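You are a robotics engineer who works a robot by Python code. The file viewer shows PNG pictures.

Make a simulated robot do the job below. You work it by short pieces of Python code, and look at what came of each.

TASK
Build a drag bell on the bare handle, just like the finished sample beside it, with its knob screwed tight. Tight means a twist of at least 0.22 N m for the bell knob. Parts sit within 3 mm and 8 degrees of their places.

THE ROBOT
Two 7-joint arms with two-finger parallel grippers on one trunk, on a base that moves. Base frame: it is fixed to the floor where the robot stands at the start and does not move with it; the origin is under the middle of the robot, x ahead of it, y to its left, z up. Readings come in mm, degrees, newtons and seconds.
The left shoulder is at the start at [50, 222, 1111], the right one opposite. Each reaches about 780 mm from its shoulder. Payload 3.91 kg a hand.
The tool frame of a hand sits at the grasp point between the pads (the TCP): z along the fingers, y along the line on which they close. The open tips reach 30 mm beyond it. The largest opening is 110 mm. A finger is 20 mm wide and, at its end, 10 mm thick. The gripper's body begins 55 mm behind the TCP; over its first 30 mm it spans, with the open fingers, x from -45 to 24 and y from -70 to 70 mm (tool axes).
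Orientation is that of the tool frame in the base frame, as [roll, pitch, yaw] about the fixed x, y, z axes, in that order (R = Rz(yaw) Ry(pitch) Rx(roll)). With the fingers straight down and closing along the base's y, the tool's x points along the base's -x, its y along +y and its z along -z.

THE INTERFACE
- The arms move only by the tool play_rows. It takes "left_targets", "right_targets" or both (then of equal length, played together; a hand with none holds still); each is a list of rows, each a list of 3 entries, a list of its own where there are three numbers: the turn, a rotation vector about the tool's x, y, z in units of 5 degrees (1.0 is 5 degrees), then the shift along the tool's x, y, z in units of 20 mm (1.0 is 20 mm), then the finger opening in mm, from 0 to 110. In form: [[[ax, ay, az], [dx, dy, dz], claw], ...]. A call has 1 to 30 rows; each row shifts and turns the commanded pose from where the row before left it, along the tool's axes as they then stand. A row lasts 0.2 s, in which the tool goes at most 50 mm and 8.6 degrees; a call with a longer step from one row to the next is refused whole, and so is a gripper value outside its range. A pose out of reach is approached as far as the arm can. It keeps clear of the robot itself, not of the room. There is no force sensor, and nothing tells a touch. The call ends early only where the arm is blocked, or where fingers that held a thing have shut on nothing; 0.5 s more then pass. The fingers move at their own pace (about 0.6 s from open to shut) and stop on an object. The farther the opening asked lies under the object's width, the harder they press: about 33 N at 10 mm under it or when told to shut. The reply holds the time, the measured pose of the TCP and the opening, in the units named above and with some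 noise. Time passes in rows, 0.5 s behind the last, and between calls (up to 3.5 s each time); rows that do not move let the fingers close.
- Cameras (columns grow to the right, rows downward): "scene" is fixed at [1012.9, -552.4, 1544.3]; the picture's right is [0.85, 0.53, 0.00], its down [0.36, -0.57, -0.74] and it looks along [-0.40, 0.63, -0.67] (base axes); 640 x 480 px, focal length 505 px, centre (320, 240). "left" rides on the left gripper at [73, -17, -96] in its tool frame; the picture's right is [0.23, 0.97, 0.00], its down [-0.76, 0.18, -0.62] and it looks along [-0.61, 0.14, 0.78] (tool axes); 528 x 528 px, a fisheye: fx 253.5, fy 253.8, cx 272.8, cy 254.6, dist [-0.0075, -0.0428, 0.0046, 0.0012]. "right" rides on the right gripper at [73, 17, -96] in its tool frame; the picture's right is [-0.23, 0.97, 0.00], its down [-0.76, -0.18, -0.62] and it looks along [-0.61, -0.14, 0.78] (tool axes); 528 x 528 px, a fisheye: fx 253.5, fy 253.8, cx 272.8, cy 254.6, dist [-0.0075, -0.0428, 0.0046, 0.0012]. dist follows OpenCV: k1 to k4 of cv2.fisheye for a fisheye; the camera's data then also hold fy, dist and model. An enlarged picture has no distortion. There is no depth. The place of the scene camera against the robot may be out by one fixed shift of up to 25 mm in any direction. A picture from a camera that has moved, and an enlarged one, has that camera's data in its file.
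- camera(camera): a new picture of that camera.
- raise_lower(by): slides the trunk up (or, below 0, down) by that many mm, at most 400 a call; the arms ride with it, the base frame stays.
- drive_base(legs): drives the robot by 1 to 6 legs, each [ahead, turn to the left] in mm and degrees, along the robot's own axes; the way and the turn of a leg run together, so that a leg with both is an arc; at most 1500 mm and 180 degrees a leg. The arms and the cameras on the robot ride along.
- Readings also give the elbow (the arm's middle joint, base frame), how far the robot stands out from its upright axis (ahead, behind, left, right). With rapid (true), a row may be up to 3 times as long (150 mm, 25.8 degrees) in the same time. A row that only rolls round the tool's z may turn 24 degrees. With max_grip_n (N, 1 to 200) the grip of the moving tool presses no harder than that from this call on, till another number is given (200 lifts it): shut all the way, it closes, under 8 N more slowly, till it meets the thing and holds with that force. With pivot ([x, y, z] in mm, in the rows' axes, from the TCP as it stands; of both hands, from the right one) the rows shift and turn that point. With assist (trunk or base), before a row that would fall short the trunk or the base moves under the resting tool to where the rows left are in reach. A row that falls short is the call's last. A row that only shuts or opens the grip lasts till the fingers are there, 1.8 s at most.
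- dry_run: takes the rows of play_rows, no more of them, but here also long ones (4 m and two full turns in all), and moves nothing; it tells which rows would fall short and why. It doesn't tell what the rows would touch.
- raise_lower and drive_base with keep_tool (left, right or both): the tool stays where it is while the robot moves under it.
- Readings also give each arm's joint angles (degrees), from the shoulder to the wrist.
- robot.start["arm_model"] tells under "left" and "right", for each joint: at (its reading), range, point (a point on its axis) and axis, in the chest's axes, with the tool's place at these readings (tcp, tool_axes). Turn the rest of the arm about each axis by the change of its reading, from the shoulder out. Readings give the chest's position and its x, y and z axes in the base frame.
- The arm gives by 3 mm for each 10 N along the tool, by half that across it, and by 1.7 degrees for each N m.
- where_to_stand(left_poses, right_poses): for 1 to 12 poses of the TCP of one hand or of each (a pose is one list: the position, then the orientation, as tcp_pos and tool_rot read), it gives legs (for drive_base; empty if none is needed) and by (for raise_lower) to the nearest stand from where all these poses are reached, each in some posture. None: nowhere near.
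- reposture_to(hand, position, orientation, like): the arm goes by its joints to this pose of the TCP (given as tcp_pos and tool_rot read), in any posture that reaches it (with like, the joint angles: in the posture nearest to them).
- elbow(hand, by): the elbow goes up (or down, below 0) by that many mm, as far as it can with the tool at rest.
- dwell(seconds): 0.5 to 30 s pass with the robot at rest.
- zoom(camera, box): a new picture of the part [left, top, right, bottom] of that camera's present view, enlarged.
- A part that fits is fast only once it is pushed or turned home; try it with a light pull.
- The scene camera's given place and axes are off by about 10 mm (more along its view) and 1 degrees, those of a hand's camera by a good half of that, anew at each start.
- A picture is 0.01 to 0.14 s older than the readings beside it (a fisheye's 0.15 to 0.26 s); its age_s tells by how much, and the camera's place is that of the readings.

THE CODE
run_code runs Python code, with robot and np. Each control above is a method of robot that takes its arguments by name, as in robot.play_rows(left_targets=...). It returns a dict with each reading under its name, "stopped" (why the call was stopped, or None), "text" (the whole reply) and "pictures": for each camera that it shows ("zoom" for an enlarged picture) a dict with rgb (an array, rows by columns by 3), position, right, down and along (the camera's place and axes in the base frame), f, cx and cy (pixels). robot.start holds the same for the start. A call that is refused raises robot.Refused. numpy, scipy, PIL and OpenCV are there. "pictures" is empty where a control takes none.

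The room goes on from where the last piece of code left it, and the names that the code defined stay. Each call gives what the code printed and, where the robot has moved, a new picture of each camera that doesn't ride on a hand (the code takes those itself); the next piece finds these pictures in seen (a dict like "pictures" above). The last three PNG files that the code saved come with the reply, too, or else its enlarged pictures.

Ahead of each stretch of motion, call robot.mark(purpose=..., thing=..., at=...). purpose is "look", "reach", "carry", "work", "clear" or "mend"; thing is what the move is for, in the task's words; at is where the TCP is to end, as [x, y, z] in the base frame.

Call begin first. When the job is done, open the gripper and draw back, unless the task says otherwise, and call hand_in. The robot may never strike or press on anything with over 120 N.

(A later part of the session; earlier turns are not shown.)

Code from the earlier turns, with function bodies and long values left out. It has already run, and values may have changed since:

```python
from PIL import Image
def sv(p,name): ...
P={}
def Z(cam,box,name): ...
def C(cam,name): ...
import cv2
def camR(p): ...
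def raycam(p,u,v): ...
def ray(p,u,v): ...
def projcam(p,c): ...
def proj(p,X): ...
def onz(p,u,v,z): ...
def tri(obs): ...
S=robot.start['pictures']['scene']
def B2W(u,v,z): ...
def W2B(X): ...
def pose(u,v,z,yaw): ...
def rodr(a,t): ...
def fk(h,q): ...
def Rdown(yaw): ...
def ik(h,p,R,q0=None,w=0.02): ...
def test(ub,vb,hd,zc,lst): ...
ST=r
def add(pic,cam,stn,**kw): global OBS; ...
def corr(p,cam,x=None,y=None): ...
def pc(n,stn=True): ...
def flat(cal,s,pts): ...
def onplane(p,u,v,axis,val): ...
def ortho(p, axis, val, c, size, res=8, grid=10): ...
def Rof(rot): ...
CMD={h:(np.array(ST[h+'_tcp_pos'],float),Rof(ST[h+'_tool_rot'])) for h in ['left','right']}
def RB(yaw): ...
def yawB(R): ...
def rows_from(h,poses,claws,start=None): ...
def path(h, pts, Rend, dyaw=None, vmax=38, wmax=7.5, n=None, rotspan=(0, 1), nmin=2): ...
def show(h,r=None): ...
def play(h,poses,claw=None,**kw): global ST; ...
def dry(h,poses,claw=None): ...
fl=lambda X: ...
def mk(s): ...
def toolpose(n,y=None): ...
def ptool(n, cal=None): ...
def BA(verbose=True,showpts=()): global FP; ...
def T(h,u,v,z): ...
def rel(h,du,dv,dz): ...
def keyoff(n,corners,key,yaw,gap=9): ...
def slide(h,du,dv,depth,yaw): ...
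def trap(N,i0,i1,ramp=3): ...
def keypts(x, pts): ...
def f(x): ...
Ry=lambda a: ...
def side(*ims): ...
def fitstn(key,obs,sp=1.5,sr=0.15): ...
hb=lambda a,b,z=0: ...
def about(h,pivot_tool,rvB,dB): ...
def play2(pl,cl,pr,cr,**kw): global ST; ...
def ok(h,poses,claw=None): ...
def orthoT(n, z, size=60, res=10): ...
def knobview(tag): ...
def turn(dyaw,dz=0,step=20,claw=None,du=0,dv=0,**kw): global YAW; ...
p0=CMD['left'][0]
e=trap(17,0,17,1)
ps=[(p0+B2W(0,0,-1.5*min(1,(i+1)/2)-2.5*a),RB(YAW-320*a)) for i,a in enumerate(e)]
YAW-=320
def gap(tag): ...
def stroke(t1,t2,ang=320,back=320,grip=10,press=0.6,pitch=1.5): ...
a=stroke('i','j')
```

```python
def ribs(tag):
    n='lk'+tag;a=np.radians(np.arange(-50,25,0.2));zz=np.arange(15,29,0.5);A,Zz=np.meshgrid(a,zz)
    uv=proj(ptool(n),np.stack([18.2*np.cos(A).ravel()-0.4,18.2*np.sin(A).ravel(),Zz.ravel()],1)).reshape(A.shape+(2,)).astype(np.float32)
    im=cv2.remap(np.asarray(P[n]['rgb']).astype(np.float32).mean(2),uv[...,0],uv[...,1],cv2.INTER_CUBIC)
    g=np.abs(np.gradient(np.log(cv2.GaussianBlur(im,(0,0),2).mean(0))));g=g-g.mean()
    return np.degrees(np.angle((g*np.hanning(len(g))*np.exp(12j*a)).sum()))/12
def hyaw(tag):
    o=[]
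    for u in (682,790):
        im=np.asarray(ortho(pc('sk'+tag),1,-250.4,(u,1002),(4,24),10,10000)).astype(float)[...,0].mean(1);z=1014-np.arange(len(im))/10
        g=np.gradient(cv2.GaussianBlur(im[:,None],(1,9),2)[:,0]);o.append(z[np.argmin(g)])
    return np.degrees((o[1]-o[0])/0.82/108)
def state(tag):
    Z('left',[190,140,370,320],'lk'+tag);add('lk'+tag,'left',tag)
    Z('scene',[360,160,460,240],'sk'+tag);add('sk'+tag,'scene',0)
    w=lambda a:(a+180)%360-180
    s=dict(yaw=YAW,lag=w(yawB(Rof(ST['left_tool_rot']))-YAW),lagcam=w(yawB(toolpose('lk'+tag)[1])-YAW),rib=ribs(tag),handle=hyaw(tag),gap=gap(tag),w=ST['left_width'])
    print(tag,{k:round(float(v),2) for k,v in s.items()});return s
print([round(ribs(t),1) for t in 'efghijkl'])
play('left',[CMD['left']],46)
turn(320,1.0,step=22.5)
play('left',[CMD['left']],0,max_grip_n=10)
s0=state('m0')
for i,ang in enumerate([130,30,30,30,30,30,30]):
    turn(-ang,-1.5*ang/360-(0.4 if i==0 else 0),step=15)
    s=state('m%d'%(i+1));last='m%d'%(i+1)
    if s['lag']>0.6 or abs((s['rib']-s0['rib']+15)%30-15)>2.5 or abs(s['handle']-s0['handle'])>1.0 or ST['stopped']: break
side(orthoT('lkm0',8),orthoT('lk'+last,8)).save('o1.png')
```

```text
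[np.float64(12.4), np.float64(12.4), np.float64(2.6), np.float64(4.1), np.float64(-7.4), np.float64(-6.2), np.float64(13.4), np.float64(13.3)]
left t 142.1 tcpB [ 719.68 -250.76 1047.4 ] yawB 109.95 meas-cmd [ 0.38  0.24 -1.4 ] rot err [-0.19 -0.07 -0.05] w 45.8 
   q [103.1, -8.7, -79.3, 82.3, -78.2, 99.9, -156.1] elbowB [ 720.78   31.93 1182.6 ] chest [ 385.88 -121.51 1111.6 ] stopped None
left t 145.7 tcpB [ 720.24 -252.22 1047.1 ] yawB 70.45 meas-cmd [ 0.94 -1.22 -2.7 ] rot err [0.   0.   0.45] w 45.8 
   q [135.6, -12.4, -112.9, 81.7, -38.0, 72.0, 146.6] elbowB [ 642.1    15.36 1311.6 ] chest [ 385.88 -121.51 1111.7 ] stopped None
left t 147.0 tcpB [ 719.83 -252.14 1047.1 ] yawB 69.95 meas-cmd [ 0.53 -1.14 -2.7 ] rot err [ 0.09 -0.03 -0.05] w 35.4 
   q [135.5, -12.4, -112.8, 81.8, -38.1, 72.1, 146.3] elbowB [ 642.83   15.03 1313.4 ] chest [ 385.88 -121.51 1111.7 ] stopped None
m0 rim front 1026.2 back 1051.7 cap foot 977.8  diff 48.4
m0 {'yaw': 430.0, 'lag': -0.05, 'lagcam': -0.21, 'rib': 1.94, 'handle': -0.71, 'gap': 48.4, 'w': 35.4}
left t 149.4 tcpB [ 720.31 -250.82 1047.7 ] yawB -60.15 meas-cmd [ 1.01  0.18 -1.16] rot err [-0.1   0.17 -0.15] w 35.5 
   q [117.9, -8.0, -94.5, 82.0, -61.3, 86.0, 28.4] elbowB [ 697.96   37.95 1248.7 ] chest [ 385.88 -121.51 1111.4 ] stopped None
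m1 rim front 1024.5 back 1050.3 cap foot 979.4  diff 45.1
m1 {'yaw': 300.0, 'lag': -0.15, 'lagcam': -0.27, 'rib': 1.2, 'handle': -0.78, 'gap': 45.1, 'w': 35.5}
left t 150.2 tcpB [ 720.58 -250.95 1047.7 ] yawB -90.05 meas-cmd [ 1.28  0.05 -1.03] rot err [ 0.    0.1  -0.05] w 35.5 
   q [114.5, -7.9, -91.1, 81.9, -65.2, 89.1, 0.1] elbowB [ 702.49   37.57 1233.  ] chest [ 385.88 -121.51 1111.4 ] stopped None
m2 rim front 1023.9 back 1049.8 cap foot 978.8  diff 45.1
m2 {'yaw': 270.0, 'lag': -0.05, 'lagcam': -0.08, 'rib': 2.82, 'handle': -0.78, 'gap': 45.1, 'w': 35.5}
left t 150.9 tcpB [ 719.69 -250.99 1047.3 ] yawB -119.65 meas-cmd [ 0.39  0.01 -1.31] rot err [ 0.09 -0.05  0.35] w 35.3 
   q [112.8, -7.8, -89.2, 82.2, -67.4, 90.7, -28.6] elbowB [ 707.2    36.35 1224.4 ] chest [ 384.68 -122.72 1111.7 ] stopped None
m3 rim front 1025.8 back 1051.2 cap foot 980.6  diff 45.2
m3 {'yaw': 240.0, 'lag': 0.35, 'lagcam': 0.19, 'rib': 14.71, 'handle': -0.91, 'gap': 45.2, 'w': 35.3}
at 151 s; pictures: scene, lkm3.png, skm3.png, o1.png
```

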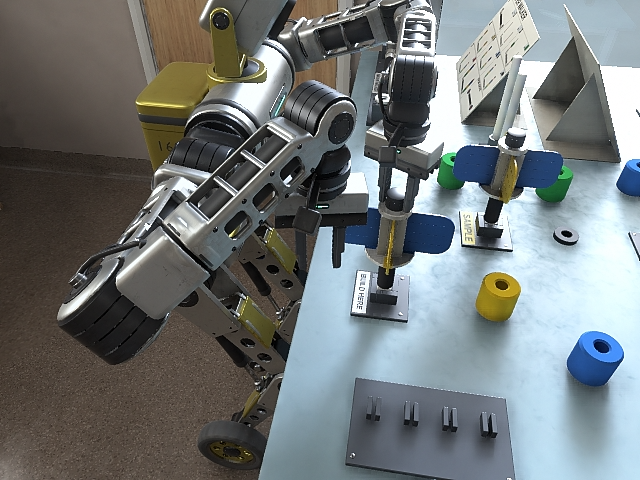

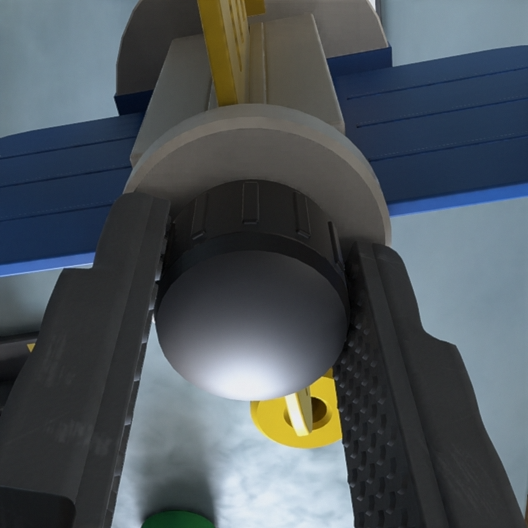

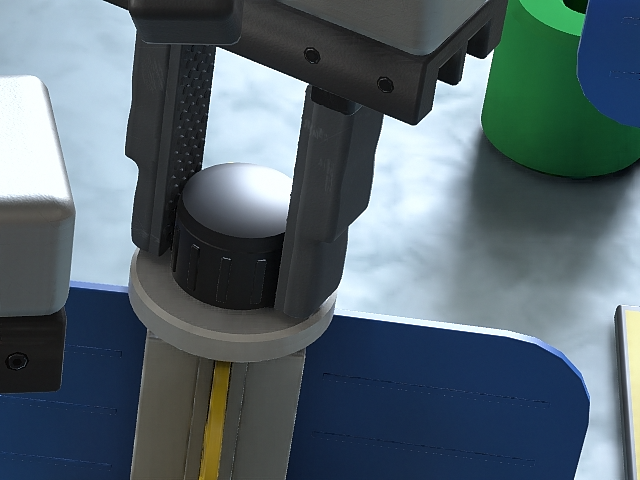

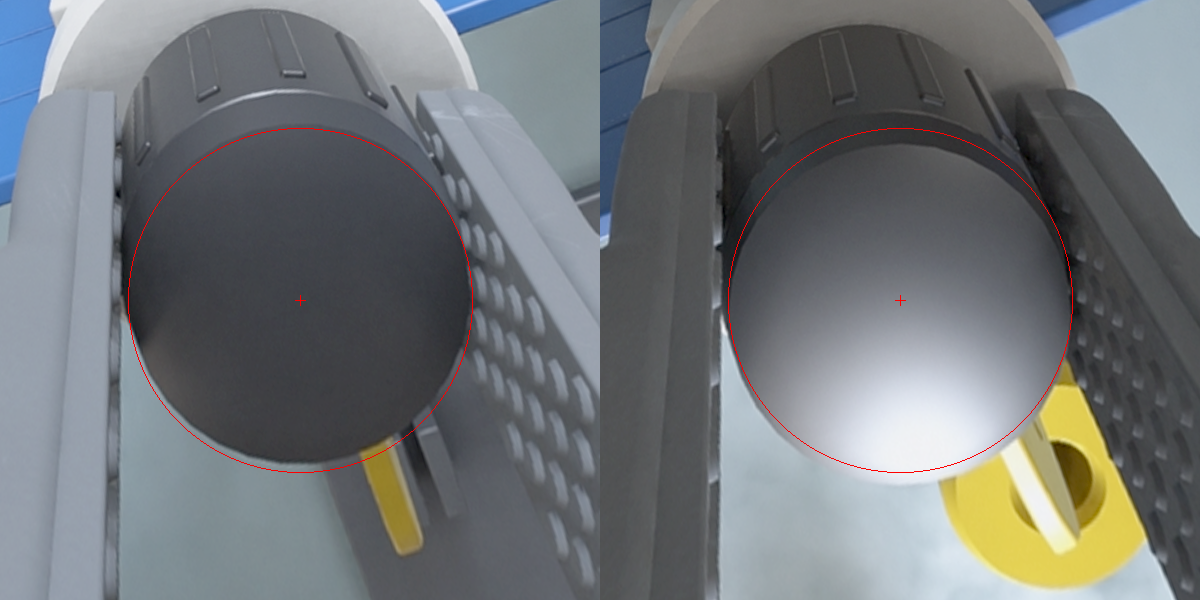

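```python
play('left',[CMD['left']],0,max_grip_n=18)
s0=state('n0')
for i in range(3):
    turn(-8,0,step=4)
    s=state('n%d'%(i+1));last='n%d'%(i+1)
    if s['lag']>0.75 or abs((s['rib']-s0['rib']+15)%30-15)>7 or ST['stopped']: break
side(orthoT('lkn0',8),orthoT('lk'+last,8)).save('o1.png')
```

```text
left t 151.5 tcpB [ 720.27 -250.92 1047.4 ] yawB -119.75 meas-cmd [ 0.97  0.08 -1.21] rot err [ 0.09 -0.05  0.25] w 34.7 
   q [112.7, -7.9, -89.2, 82.0, -67.4, 90.8, -28.9] elbowB [ 707.2    36.35 1224.4 ] chest [ 384.5  -122.64 1111.7 ] stopped None
n0 rim front 1026.0 back 1051.4 cap foot 981.0  diff 45.0
n0 {'yaw': 240.0, 'lag': 0.25, 'lagcam': 0.1, 'rib': 9.8, 'handle': -0.97, 'gap': 45.0, 'w': 34.7}
left t 152.3 tcpB [ 719.87 -251.07 1047.3 ] yawB -127.05 meas-cmd [ 0.57 -0.07 -1.31] rot err [-0.   -0.    0.95] w 34.8 
   q [112.0, -7.9, -88.4, 82.0, -68.2, 91.4, -36.0] elbowB [ 709.65   38.65 1221.  ] chest [ 384.41 -122.6  1111.7 ] stopped None
n1 rim front 1025.7 back 1051.2 cap foot 980.7  diff 45.0
n1 {'yaw': 232.0, 'lag': 0.95, 'lagcam': 0.66, 'rib': 9.68, 'handle': -1.04, 'gap': 45.0, 'w': 34.8}
at 152 s; pictures: scene, lkn1.png, skn1.png, o1.png
```

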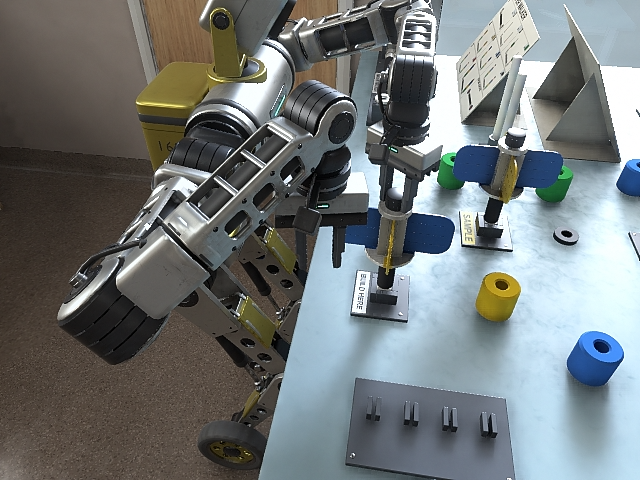

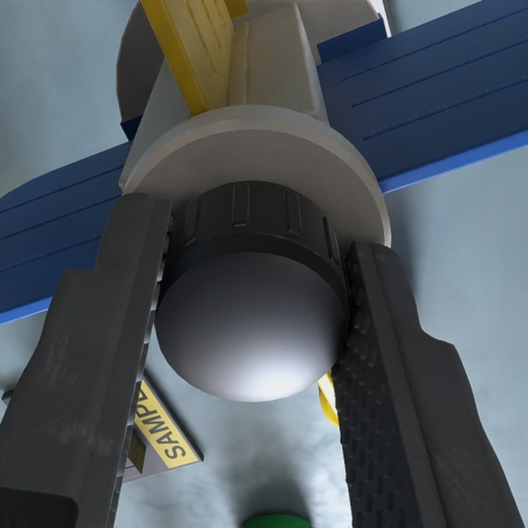

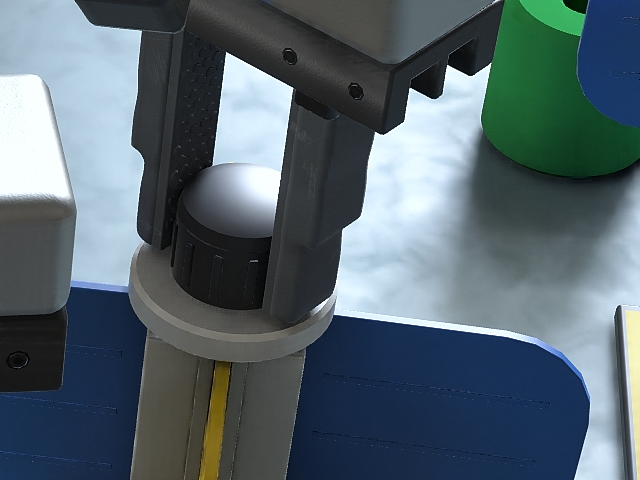

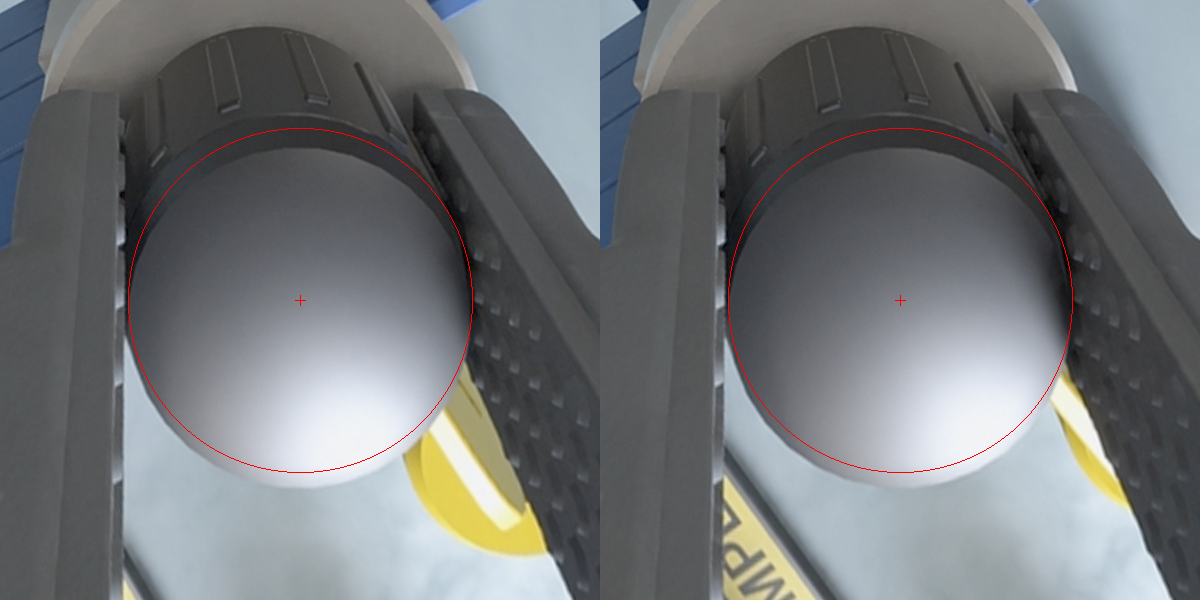

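```python
robot.mark(purpose='clear',thing='bell knob',at=fl(B2W(690,-30,1160)))
play('left',[CMD['left']],62,max_grip_n=200)
s=state('p0')
side(orthoT('lkn1',8),orthoT('lkp0',8)).save('o1.png')
```

```text
left t 152.8 tcpB [ 719.87 -251.07 1047.3 ] yawB -128.15 meas-cmd [ 0.57 -0.07 -1.31] rot err [-0.14 -0.02 -0.15] w 62.1 
   q [111.9, -7.9, -88.3, 82.1, -68.3, 91.5, -36.8] elbowB [ 709.65   38.65 1221.  ] chest [ 384.63 -122.59 1111.7 ] stopped None
p0 rim front 1025.5 back 1051.1 cap foot 980.4  diff 45.1
p0 {'yaw': 232.0, 'lag': -0.15, 'lagcam': -0.27, 'rib': 11.64, 'handle': -0.78, 'gap': 45.1, 'w': 62.1}
at 153 s; pictures: scene, lkp0.png, skp0.png, o1.png
```

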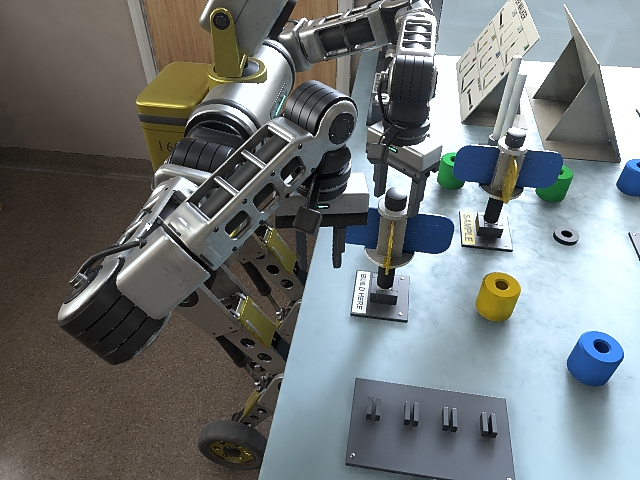

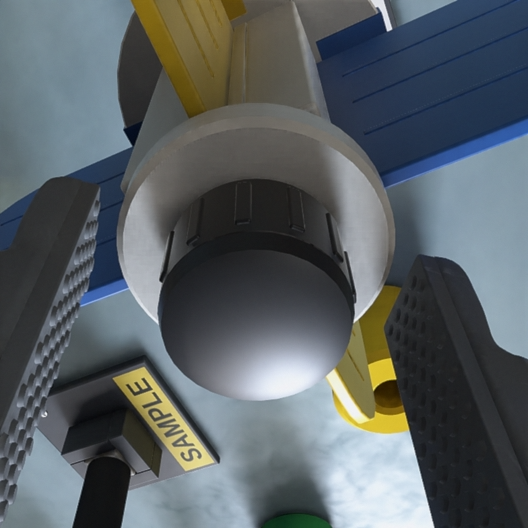

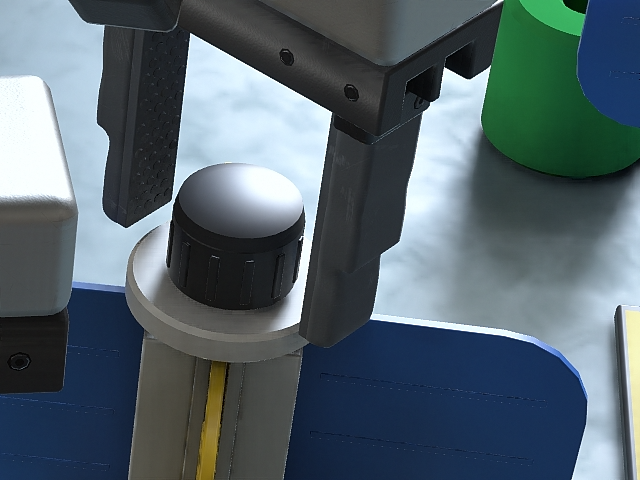

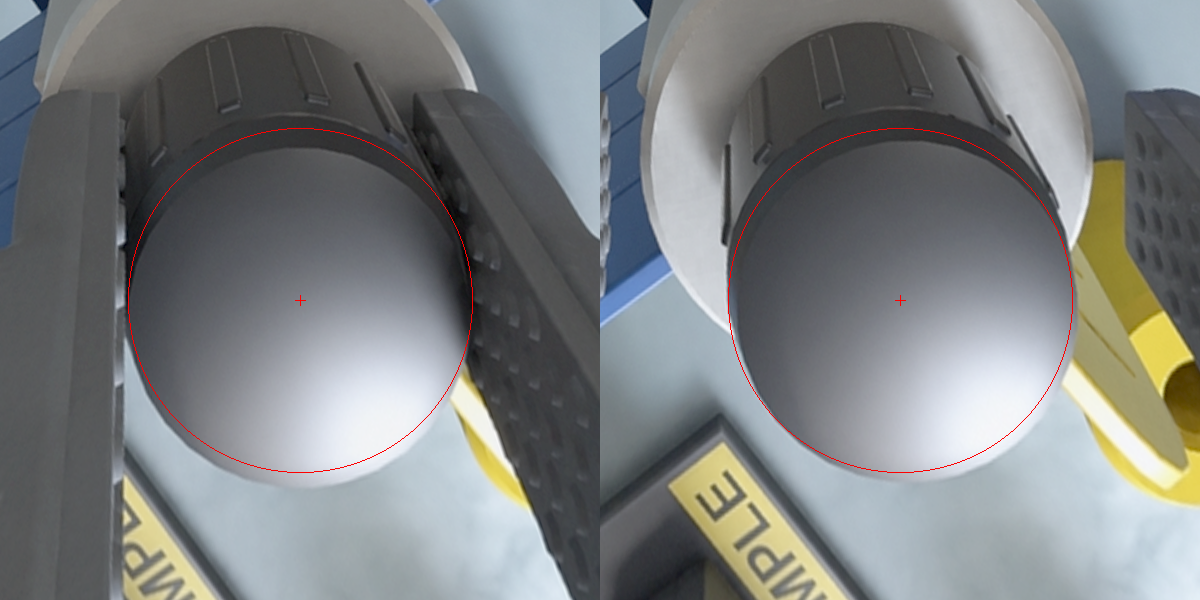

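```python
ps=path('left',[rel('left',0,0,45),B2W(690,-30,1160)],RB(205))
if ok('left',ps): play('left',ps,list(np.linspace(68,110,len(ps))))
Z('scene',[320,110,580,330],'final')
C('left','lfinal');add('lfinal','left','fin')
now=robot.camera(camera='scene')['pictures']['scene']
side(Image.fromarray(np.asarray(S['rgb']).astype(np.uint8)).crop((320,0,640,480)),Image.fromarray(np.asarray(now['rgb']).astype(np.uint8)).crop((320,0,640,480))).resize((1120,840)).save('cmp.png')
```

```text
14 every row is in reach
left t 156.0 tcpB [ 690.26  -32.53 1157.6 ] yawB -155.05 meas-cmd [ 0.26 -2.53 -2.4 ] rot err [-0.19 -0.31 -0.05] w 109.9 
   q [123.9, 32.7, -79.6, 109.9, -52.4, 104.9, -69.2] elbowB [ 652.72  241.35 1261.  ] chest [ 384.63 -122.59 1111.7 ] stopped None
at 156 s; pictures: scene, final.png, lfinal.png, cmp.png
```

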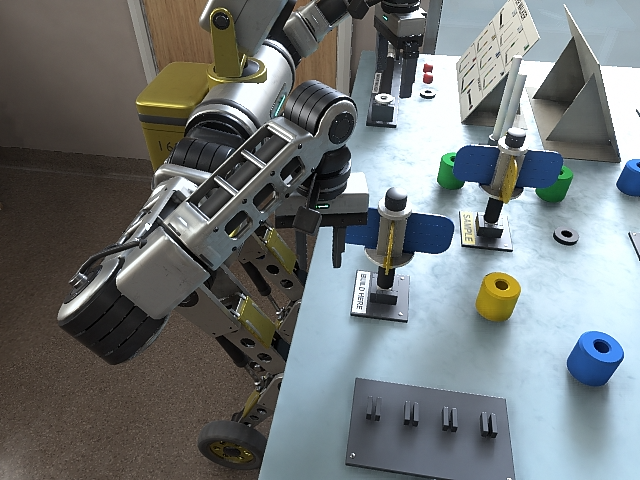

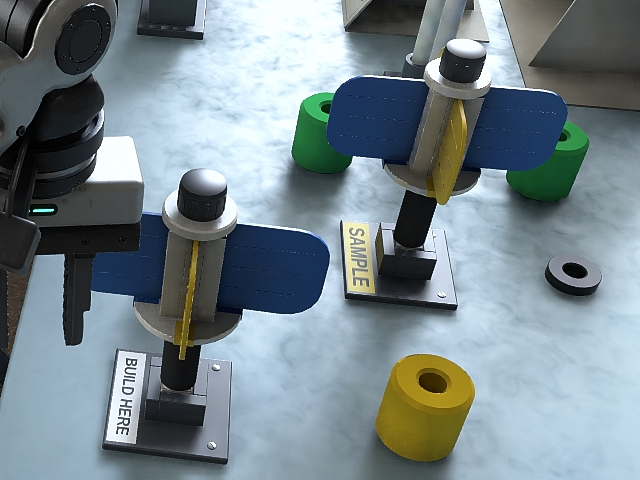

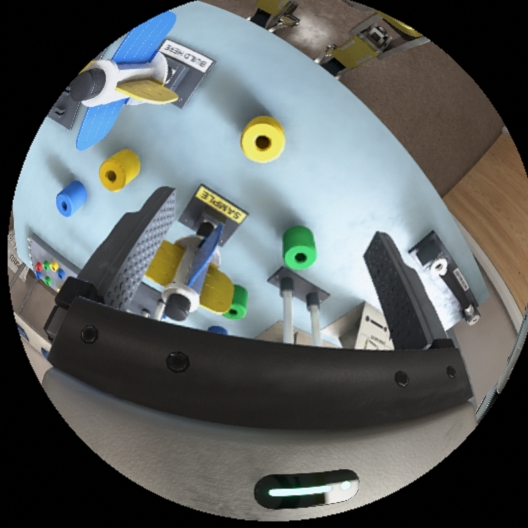

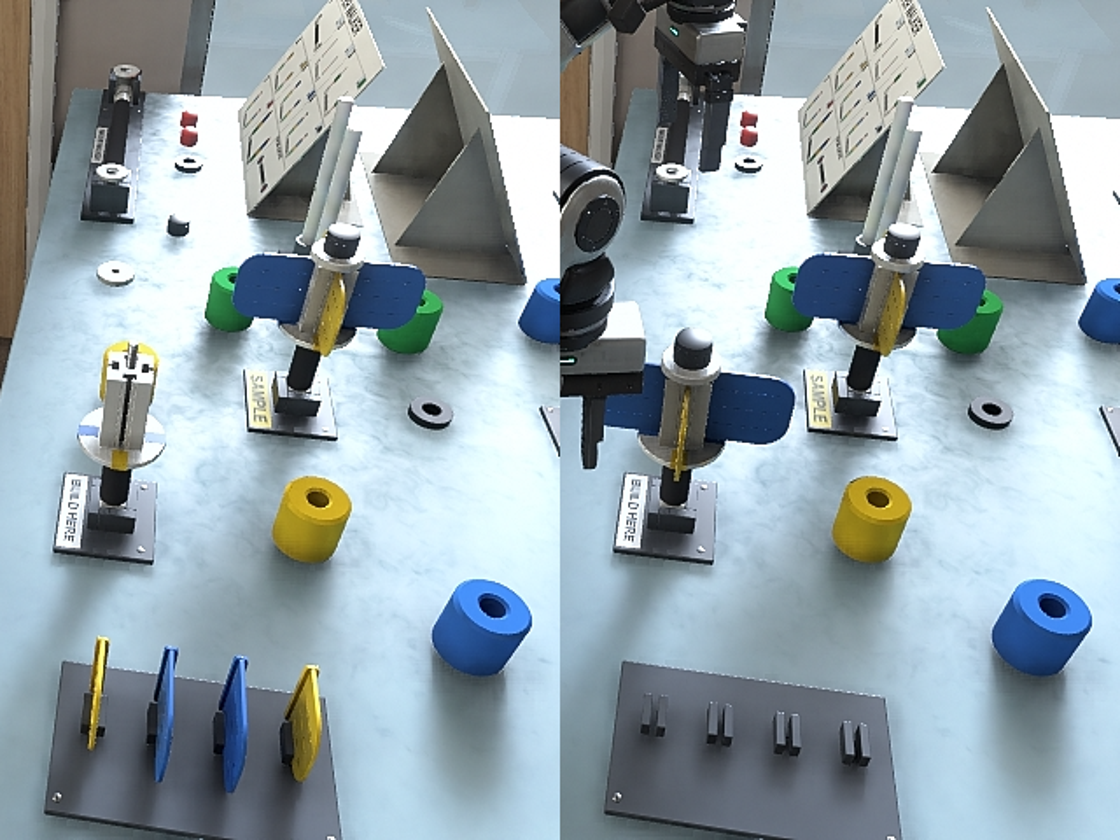

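Request:
hand_in()

```text
Handed in.
```

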